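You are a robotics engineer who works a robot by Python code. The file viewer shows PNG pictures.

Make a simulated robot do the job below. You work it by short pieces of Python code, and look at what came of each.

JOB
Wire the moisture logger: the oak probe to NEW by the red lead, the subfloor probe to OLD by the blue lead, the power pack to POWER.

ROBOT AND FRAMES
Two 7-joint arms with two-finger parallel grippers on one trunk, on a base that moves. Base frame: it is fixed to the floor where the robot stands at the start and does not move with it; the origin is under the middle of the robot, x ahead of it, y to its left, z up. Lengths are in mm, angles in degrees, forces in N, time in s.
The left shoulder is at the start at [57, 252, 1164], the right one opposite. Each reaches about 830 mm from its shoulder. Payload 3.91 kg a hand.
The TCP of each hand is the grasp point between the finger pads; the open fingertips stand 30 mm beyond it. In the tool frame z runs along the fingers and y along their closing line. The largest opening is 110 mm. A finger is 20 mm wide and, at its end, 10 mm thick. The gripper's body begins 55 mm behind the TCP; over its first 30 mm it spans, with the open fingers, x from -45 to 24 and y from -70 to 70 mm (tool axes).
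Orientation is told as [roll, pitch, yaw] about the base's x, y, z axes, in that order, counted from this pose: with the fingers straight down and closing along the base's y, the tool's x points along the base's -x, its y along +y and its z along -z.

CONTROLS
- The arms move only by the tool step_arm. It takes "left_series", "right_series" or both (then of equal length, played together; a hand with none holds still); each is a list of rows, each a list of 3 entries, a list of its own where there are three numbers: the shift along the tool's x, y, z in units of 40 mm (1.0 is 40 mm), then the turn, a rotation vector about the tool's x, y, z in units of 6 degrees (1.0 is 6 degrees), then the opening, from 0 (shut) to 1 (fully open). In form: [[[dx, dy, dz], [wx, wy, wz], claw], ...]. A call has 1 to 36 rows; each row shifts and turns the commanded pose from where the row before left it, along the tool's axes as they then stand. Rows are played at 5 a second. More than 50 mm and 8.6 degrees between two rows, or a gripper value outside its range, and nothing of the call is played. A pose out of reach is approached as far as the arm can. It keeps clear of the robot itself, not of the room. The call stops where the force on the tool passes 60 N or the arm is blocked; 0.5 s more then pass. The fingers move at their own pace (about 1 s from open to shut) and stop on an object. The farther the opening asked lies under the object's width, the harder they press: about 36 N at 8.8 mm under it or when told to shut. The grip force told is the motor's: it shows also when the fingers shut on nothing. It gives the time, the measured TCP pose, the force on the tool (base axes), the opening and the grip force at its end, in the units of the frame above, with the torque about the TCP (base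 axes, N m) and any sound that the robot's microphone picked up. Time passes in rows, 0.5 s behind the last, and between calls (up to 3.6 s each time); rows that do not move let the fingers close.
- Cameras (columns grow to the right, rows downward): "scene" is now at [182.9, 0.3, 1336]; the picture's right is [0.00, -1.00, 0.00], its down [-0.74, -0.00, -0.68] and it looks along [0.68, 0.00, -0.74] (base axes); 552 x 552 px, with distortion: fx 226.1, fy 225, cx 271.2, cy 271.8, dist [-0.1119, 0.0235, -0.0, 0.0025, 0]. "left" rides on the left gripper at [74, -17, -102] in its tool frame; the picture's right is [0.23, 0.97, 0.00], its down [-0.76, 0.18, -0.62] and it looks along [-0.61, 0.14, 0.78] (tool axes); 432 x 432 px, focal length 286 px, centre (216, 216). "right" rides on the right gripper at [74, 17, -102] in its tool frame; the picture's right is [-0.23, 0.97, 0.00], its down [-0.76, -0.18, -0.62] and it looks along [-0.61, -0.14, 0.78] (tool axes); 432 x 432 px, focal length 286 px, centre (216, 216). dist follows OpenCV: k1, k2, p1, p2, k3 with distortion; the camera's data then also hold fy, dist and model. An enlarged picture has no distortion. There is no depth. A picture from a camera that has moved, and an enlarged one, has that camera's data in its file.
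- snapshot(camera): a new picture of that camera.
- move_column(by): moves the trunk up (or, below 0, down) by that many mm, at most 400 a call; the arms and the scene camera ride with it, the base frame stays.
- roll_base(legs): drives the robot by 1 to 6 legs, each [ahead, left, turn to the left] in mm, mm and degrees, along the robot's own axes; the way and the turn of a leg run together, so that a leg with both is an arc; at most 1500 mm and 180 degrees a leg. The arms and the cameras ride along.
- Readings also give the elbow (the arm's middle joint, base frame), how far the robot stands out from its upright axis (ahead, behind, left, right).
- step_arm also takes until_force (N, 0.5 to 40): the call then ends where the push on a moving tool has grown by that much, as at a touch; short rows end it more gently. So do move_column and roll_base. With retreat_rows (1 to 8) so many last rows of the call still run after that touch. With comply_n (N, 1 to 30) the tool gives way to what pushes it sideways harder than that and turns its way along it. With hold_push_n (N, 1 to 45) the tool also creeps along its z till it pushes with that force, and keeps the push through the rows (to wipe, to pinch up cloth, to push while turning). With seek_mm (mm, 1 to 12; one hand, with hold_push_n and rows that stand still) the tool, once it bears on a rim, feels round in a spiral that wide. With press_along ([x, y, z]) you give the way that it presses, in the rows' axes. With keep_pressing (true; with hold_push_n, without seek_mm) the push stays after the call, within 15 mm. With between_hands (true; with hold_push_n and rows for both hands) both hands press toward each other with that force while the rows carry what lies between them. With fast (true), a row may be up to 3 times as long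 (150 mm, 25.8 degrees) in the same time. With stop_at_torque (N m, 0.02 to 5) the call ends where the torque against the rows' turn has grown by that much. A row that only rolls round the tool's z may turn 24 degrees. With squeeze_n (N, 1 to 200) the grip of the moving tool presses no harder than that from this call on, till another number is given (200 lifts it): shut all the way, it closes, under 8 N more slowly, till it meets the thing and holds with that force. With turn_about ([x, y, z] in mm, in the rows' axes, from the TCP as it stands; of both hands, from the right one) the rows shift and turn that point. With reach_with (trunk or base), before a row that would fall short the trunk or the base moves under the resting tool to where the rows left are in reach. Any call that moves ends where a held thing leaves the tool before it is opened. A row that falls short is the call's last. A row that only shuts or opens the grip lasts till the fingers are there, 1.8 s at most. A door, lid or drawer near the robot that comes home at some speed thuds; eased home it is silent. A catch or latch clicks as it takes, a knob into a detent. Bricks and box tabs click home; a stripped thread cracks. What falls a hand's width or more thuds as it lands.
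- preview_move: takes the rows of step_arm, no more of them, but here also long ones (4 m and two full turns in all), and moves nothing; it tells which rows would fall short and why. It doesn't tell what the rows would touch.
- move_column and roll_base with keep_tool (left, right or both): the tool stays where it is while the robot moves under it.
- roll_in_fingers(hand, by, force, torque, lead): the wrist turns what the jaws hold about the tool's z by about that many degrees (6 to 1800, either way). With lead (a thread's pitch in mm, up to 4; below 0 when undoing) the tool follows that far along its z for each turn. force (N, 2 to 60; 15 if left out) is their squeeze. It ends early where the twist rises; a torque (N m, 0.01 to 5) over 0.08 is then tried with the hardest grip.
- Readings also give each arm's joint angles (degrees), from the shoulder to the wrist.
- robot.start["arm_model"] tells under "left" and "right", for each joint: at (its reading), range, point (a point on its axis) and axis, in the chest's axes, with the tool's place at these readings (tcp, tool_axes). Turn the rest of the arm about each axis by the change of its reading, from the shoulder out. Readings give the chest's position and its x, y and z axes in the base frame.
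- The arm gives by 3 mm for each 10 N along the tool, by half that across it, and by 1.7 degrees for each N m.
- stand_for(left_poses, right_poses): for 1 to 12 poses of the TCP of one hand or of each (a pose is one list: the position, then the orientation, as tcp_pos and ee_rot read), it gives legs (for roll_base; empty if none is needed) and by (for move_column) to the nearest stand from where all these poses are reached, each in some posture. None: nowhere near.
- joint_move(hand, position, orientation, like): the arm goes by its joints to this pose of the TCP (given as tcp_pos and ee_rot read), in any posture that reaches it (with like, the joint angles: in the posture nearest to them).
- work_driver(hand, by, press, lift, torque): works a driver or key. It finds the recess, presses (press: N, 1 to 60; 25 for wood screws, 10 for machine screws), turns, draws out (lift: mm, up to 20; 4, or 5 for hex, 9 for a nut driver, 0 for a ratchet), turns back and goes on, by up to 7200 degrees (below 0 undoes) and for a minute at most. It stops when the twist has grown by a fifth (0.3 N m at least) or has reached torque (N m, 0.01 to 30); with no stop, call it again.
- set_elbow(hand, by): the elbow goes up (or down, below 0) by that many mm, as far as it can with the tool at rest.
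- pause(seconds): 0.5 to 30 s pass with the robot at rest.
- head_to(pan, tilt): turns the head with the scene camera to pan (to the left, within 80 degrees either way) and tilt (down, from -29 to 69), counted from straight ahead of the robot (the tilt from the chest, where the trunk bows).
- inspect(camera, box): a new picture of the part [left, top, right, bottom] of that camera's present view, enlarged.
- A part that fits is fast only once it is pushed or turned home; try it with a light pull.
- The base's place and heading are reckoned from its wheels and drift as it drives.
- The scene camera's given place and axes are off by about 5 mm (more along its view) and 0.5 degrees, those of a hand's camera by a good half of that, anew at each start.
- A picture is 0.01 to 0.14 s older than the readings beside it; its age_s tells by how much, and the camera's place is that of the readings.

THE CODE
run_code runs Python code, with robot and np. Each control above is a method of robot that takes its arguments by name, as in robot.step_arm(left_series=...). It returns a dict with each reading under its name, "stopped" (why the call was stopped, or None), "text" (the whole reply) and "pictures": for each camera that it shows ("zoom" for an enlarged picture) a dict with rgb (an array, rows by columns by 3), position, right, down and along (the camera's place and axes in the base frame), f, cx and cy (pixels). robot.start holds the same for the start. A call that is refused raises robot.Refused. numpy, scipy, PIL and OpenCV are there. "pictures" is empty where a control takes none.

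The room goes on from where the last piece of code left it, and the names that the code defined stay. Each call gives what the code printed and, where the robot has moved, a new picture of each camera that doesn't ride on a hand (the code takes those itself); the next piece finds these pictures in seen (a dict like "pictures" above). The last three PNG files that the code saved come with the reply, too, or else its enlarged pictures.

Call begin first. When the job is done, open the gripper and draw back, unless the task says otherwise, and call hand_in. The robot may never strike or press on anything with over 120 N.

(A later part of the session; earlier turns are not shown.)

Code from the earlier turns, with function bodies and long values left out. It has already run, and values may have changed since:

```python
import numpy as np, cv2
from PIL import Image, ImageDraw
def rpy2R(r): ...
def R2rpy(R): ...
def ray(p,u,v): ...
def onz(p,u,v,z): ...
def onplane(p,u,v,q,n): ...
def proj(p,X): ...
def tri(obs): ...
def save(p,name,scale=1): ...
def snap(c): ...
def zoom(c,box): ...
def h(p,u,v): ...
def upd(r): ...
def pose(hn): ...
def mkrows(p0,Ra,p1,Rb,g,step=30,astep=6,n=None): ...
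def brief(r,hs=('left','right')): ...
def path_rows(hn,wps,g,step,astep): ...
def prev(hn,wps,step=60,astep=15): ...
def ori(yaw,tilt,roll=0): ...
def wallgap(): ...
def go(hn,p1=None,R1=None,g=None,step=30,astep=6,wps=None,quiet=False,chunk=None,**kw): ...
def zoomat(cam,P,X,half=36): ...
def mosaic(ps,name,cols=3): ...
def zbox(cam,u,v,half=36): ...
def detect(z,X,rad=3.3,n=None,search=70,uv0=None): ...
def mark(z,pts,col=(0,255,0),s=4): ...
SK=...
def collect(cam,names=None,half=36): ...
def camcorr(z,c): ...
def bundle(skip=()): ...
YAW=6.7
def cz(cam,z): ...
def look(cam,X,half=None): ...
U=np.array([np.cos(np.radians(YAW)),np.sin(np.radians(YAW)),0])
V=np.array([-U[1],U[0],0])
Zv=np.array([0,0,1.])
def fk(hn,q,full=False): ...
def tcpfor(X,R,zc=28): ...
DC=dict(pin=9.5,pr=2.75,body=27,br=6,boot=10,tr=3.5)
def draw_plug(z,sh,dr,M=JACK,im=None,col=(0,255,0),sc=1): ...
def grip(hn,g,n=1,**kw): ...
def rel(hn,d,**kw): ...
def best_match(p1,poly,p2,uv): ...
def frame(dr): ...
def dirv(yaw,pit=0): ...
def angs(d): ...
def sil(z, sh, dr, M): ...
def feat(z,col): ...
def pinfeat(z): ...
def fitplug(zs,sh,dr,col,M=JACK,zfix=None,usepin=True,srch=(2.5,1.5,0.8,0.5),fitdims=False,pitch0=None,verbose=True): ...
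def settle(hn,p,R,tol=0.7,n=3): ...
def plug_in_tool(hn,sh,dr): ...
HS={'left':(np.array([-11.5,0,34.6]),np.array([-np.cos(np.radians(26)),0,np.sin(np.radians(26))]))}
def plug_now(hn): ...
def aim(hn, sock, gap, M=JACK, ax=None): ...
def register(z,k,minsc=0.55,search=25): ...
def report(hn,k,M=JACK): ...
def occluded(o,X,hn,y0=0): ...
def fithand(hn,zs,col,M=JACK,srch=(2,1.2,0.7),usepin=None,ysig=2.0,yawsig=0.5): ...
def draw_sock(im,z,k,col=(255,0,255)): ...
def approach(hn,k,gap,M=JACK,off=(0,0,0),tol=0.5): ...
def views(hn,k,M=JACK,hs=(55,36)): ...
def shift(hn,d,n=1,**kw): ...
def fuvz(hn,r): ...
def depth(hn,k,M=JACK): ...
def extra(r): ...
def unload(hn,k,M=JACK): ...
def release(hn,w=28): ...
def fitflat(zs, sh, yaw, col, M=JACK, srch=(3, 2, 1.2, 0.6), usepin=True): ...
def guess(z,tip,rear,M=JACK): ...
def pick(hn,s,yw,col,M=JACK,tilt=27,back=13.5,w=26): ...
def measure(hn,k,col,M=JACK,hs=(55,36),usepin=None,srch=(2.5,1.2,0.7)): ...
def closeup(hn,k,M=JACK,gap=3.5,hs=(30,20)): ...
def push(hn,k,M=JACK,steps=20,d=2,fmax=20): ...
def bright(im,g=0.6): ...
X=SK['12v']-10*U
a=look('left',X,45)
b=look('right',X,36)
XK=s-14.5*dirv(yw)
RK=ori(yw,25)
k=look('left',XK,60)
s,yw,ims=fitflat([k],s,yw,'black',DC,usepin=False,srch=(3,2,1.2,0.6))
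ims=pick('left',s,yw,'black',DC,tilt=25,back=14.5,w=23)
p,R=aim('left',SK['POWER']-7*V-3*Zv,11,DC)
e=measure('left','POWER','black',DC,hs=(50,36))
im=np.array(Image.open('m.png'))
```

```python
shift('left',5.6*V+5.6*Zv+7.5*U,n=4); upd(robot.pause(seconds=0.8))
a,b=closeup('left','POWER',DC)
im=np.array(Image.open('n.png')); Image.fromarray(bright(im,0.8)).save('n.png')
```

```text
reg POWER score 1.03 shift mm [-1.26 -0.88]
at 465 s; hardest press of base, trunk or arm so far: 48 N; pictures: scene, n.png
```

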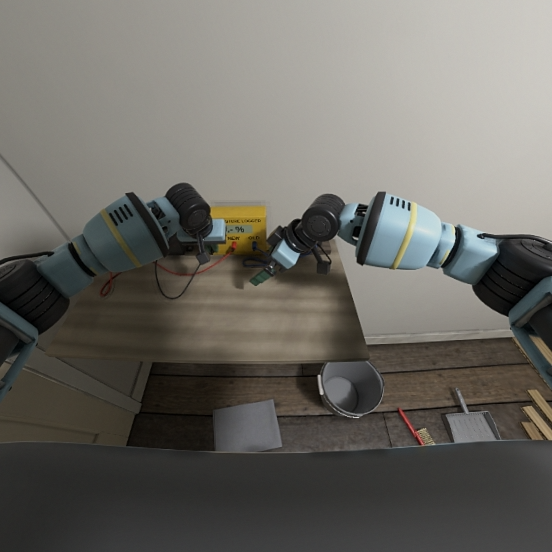

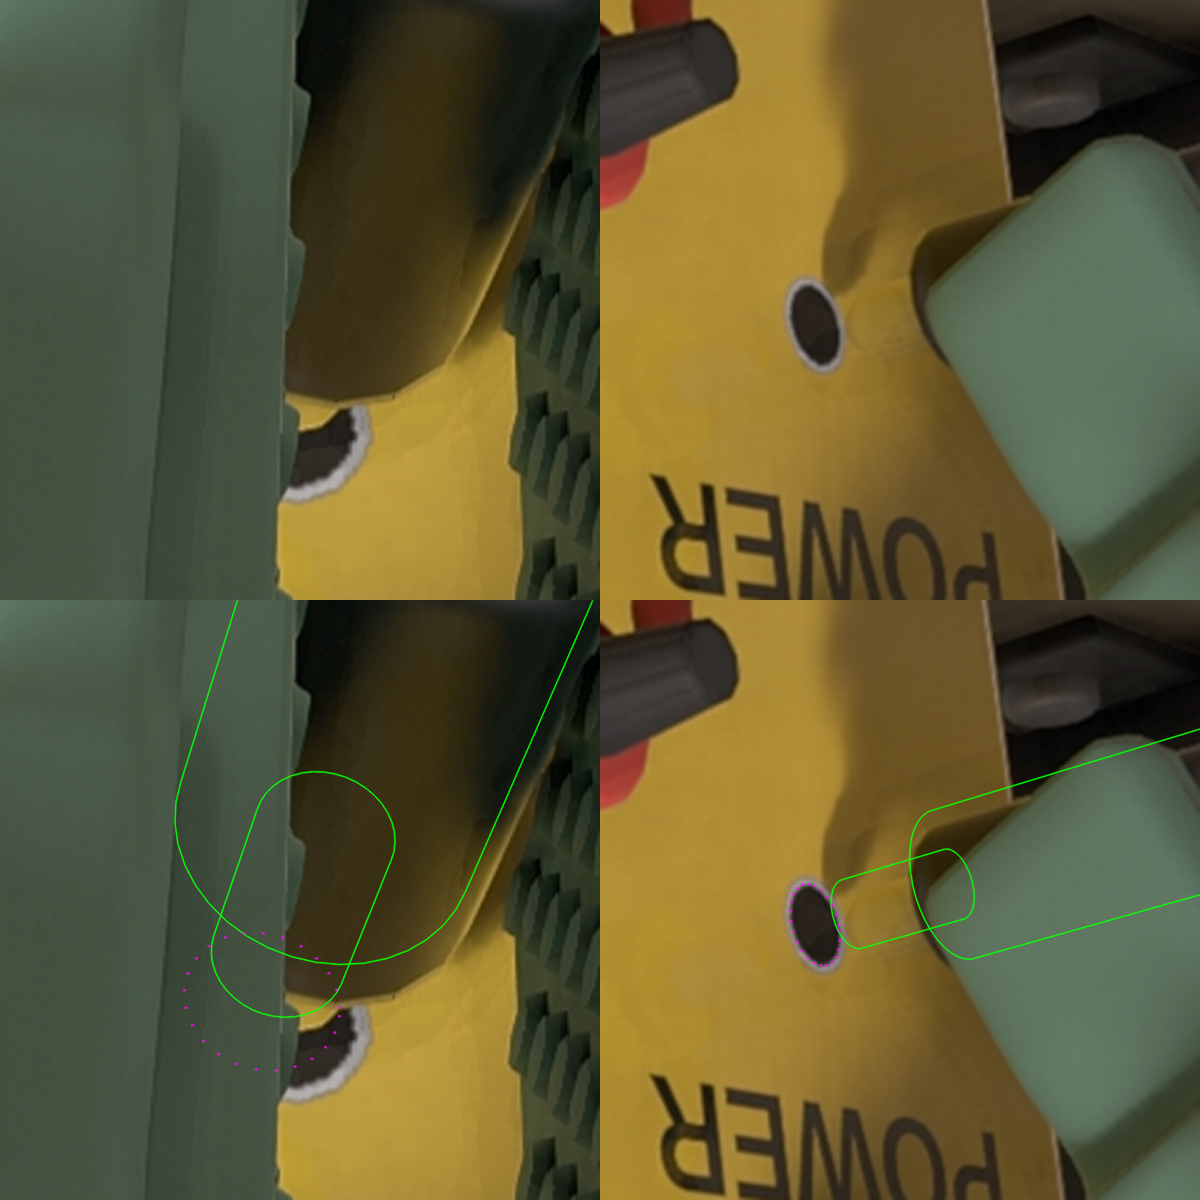

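```python
shift('left',0.6*V-0.85*Zv)
r=shift('left',5*U,n=5,until_force=4); print(r['stopped'],depth('left','POWER',DC),fuvz('left',r))
r=push('left','POWER',DC,steps=6,d=1.5,fmax=8)
a,b,d=views('left','POWER',DC,hs=(45,36)); mosaic([a,b],'n.png')
```

```text
None [-0.17  1.47 -0.68] [-0.32 -0.16 -0.5 ]
depth [ 0.31  2.12 -0.08] F [-1.67 -0.51  0.  ] T [-0.02, 0.08, 0.01] w 10.8 {} 
depth [ 1.89  2.29 -0.75] F [-3.48  0.41  0.2 ] T [0.01, 0.09, 0.0] w 10.8 {} 
depth [3.23 2.06 0.49] F [-6.6   0.37  0.2 ] T [-0.02, 0.19, 0.0] w 10.8 {} 
depth [3.73 2.21 0.59] F [-7.15  0.84 -0.6 ] T [0.0, 0.2, 0.07] w 10.8 {} 
depth [4.67 2.41 0.56] F [-8.55  1.81 -0.6 ] T [0.02, 0.28, 0.09] w 10.8 {}
at 470 s; hardest press of base, trunk or arm so far: 48 N; pictures: scene, n.png
```

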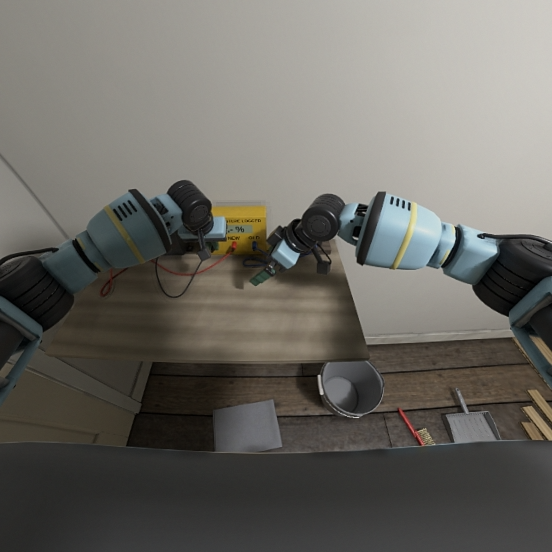

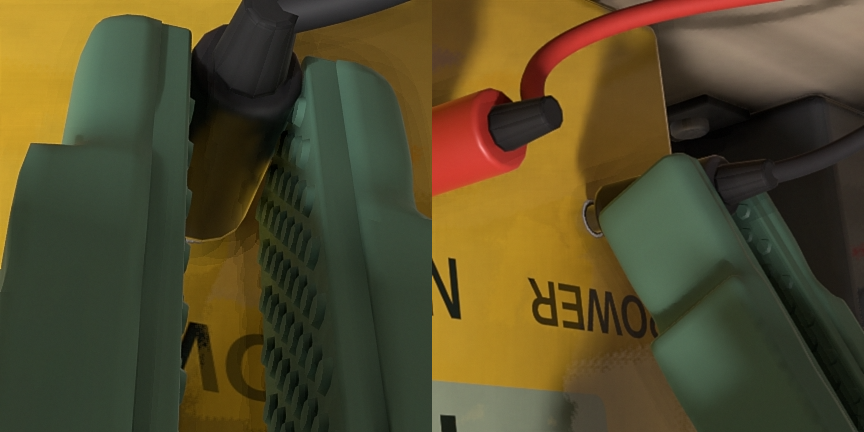

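```python
r=push('left','POWER',DC,steps=10,d=1.5,fmax=18)
a,b,d=views('left','POWER',DC,hs=(45,36)); mosaic([a,b],'n.png')
```

```text
depth [5.1  2.49 0.64] F [-10.28  -0.1   -1.2 ] T [-0.03, 0.36, 0.03] w 10.8 {} 
depth [ 4.8   2.52 -0.66] F [-12.06   0.21   0.3 ] T [-0.04, 0.33, 0.03] w 10.8 {} 
depth [9.89 2.08 0.06] F [-10.43  -0.49   0.3 ] T [-0.01, 0.28, 0.04] w 10.8 {'heard': 'snap'} 
depth [9.94 1.94 0.1 ] F [-11.57  -0.76  -1.2 ] T [-0.06, 0.3, -0.02] w 10.8 {} 
depth [10.03  2.01  0.07] F [-15.48   1.92  -2.5 ] T [-0.02, 0.36, 0.05] w 10.8 {} 
depth [ 9.98  2.07 -0.11] F [-21.14   1.78   0.8 ] T [-0.03, 0.44, 0.05] w 10.8 {}
at 475 s; hardest press of base, trunk or arm so far: 48 N; pictures: scene, n.png
```

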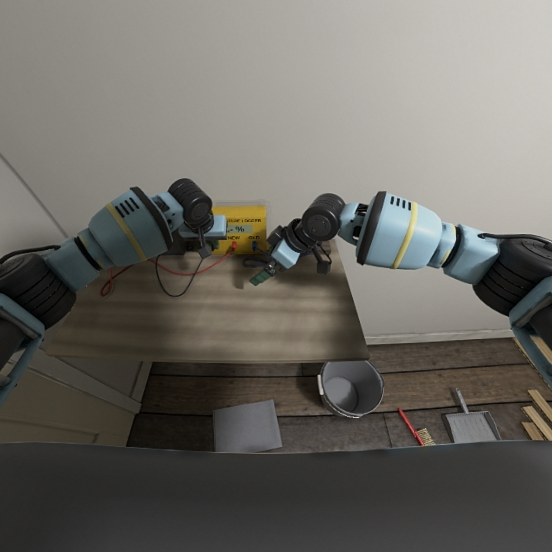

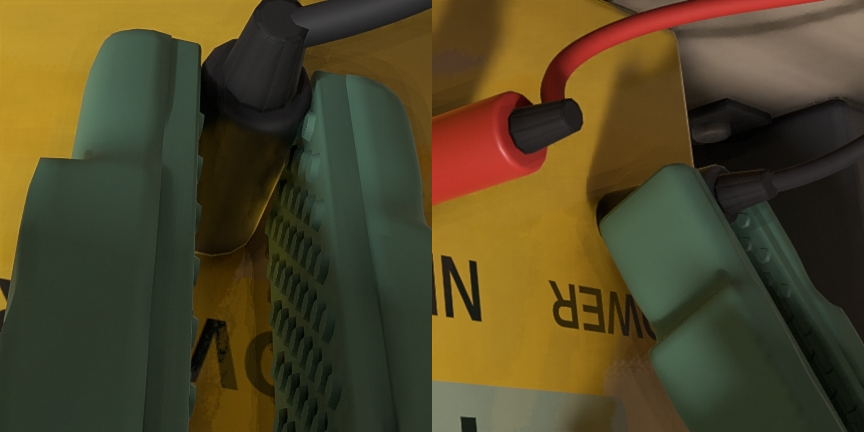

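```python
unload('left','POWER',DC); release('left',26); upd(robot.pause(seconds=0.5))
b=look('right',SK['POWER']-10*U,36)
go('right',[560,-330,1030],ori(30,20),step=25,quiet=True)
go('left',[690,-80,1080],ori(YAW,0),g=1.0,step=20); upd(robot.pause(seconds=0.8))
a=look('left',SK['NEW']-10*U,95)
mosaic([a,b],'n.png')
```

```text
F [-20.73   1.31   0.38] depth [ 9.93  2.07 -0.08] {}
F [-15.81   1.24  -0.21] depth [ 9.98  2.01 -0.09] {}
F [-8.31  0.95 -0.33] depth [10.02  2.1   0.03] {}
F [-3.22  0.42 -0.64] depth [10.    1.87 -0.05] {}
F [-3.39 -0.66 -0.47] depth [ 9.93  2.02 -0.05] {}
F [-0.59 -2.11 -0.72] depth [10.07  2.02  0.04] {}
t=481.6 stopped=None
 left p=[677.1, -30.4, 926.7] rot=[0.1, -24.8, 7.2] F=[0.2, 0.8, -0.4] T=[0.02, 0.01, 0.02] w=25.5 gf=0.2
    q=[100.6, 26.4, -77.6, 74.5, 58.0, -75.8, 48.8] elb=[341.6, 135.0, 1093.1]
 extra {'left_mean force': [0.19, -0.87, -0.09], 'right_mean force': [0.07, 0.16, -0.15], "left joints allow a turn about the tool's z of": [230.0, -170.0], 'hardest press of base, trunk or arm so far': '48 N', 'stops so far': 1}
{}
{} None
t=484.2 stopped=None
 left p=[625.7, -34.3, 986.9] rot=[0.1, -24.8, 7.2] F=[0.7, -0.9, -0.2] T=[0.01, -0.02, 0.02] w=25.5 gf=0.1
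    q=[104.3, 33.0, -75.9, 90.5, 61.0, -84.7, 55.8] elb=[326.4, 167.5, 1117.8]
 extra {"left joints allow a turn about the tool's z of": [230.0, -170.0], 'hardest press of base, trunk or arm so far': '48 N', 'stops so far': 1}
t=488.5 stopped=None
 left p=[688.4, -79.5, 1076.5] rot=[0.0, -1.0, 6.3] F=[-0.5, 0.7, 0.1] T=[0.02, 0.01, 0.05] w=110.2 gf=0.0
    q=[121.8, -3.8, -72.8, 17.4, 75.7, -101.0, 20.4] elb=[382.0, -35.9, 1210.7]
 extra {'left hand out of reach, approached as far as the arm can': 'row 7 (row 7: the arm is stretched; short by 5.0 mm and 1.0 degrees)', "left joints allow a turn about the tool's z of": [190.0, -150.0], 'hardest press of base, trunk or arm so far': '48 N', 'stops so far': 1}
   wall gap 481
at 489 s; hardest press of base, trunk or arm so far: 48 N; pictures: scene, n.png
```

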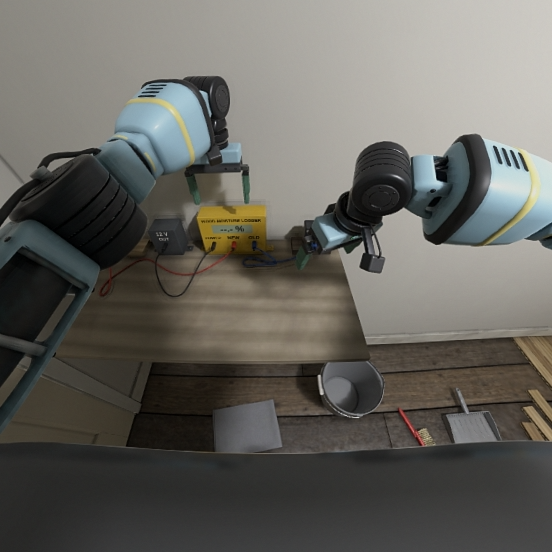

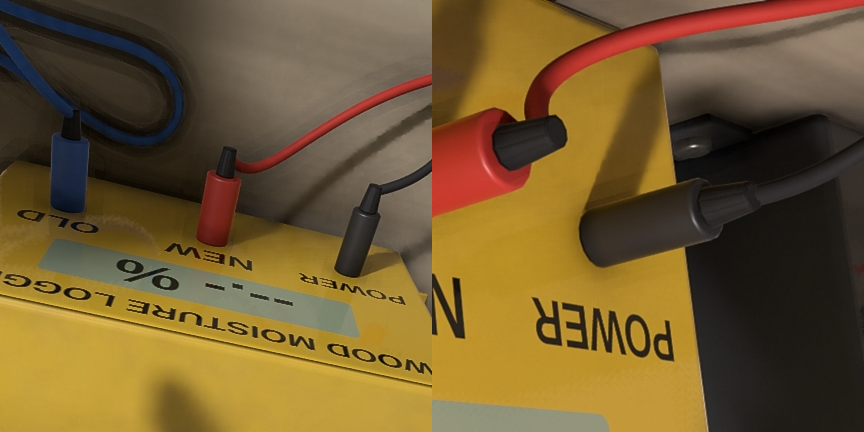

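```python
go('left',[590,150,1050],ori(YAW,10),step=20); upd(robot.pause(seconds=0.6))
a=look('left',SK['oak']-10*U,40); b=look('left',SK['12v']-10*U,40); c=look('right',SK['sub']-10*U,40)
mosaic([bright(z['rgb'],0.8) for z in(a,b,c)],'m.png')
go('left',[440,20,1170],ori(YAW,10),step=20); go('right',[460,-460,1150],ori(YAW,10),step=20)
r=upd(robot.pause(seconds=3)); print(extra(r))
d=look('scene',[650,-20,880],135); save(d,'n.png',1.8)
```

```text
t=492.5 stopped=None
 left p=[590.3, 147.9, 1051.3] rot=[0.1, -9.5, 6.8] F=[0.7, -0.2, 0.3] T=[-0.03, 0.0, 0.0] w=110.2 gf=0.0
    q=[109.6, 47.0, -67.8, 77.6, 77.8, -99.0, 27.9] elb=[274.6, 227.3, 1152.9]
 extra {"left joints allow a turn about the tool's z of": [200.0, -140.0], 'hardest press of base, trunk or arm so far': '48 N', 'stops so far': 1}
   wall gap 205
t=495.9 stopped=None
 left p=[440.0, 20.3, 1167.0] rot=[0.0, -10.1, 7.0] F=[0.7, 0.4, -0.1] T=[0.01, 0.0, -0.02] w=110.2 gf=0.0
    q=[129.7, 52.7, -75.3, 113.5, 101.4, -106.2, 63.2] elb=[237.7, 247.6, 1235.0]
 extra {"left joints allow a turn about the tool's z of": [230.0, -110.0], 'hardest press of base, trunk or arm so far': '48 N', 'stops so far': 1}
   wall gap 181
t=498.6 stopped=None
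 right p=[460.3, -461.5, 1152.5] rot=[0.0, -9.7, 6.8] F=[1.1, -0.1, -0.6] T=[-0.02, 0.01, 0.04] w=109.6 gf=0.1
    q=[135.7, 53.5, -84.2, 121.6, 105.1, -99.6, 69.7] elb=[340.8, -749.1, 1260.1]
 extra {"right joints allow a turn about the tool's z of": [100.0, -240.0], 'hardest press of base, trunk or arm so far': '48 N', 'stops so far': 1}
{}
at 502 s; hardest press of base, trunk or arm so far: 48 N; pictures: scene, m.png, n.png
```

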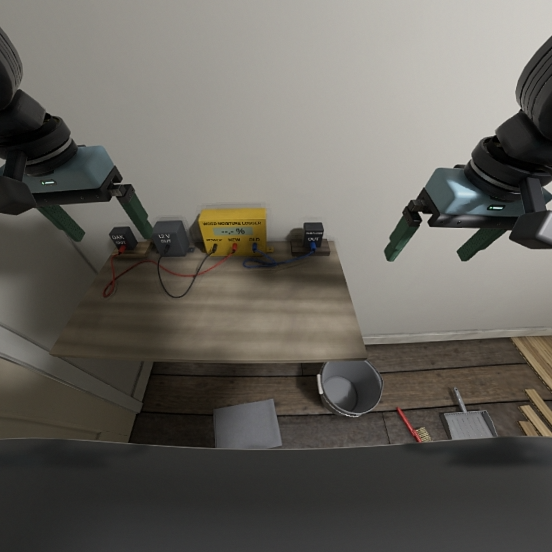

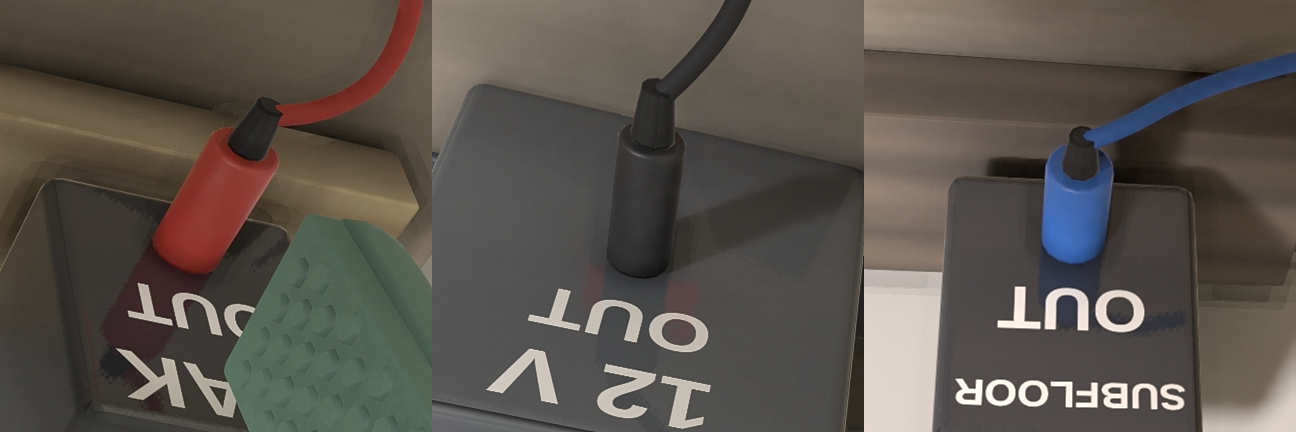

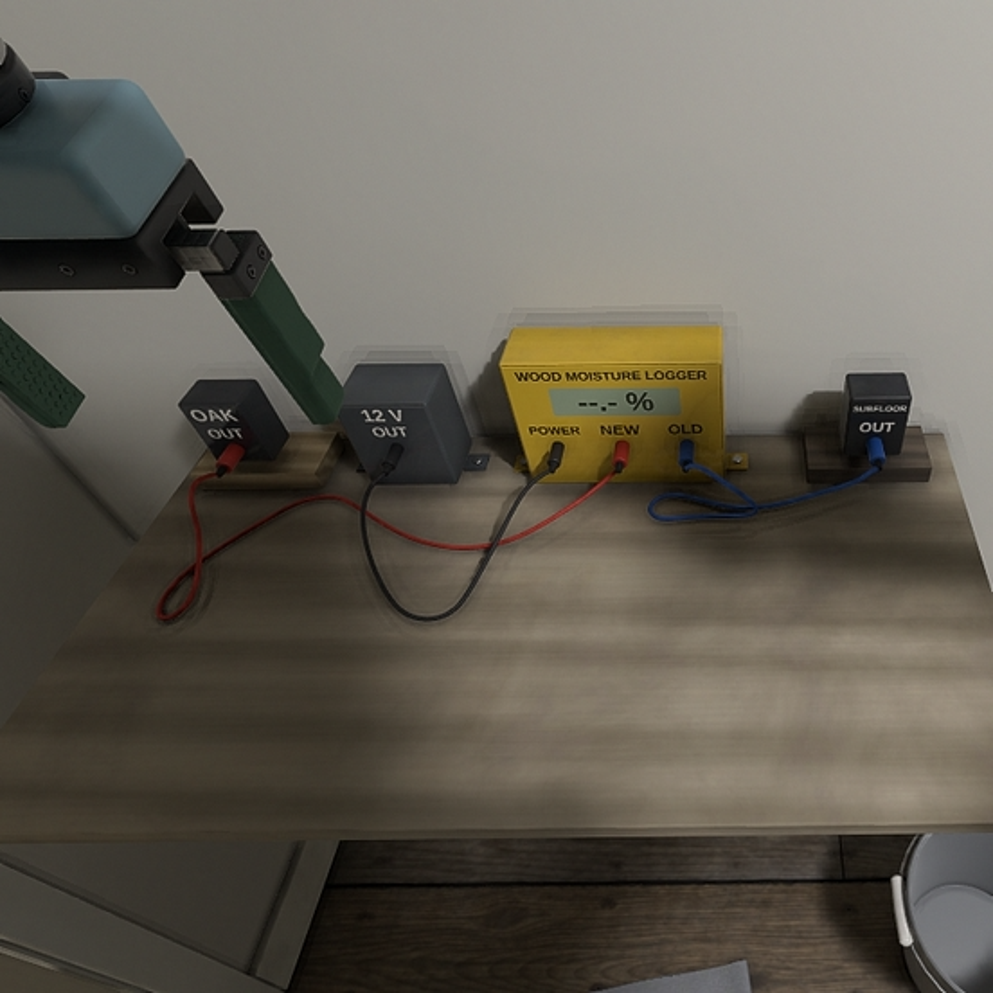

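Request:
hand_in()

```text
Handed in.
```

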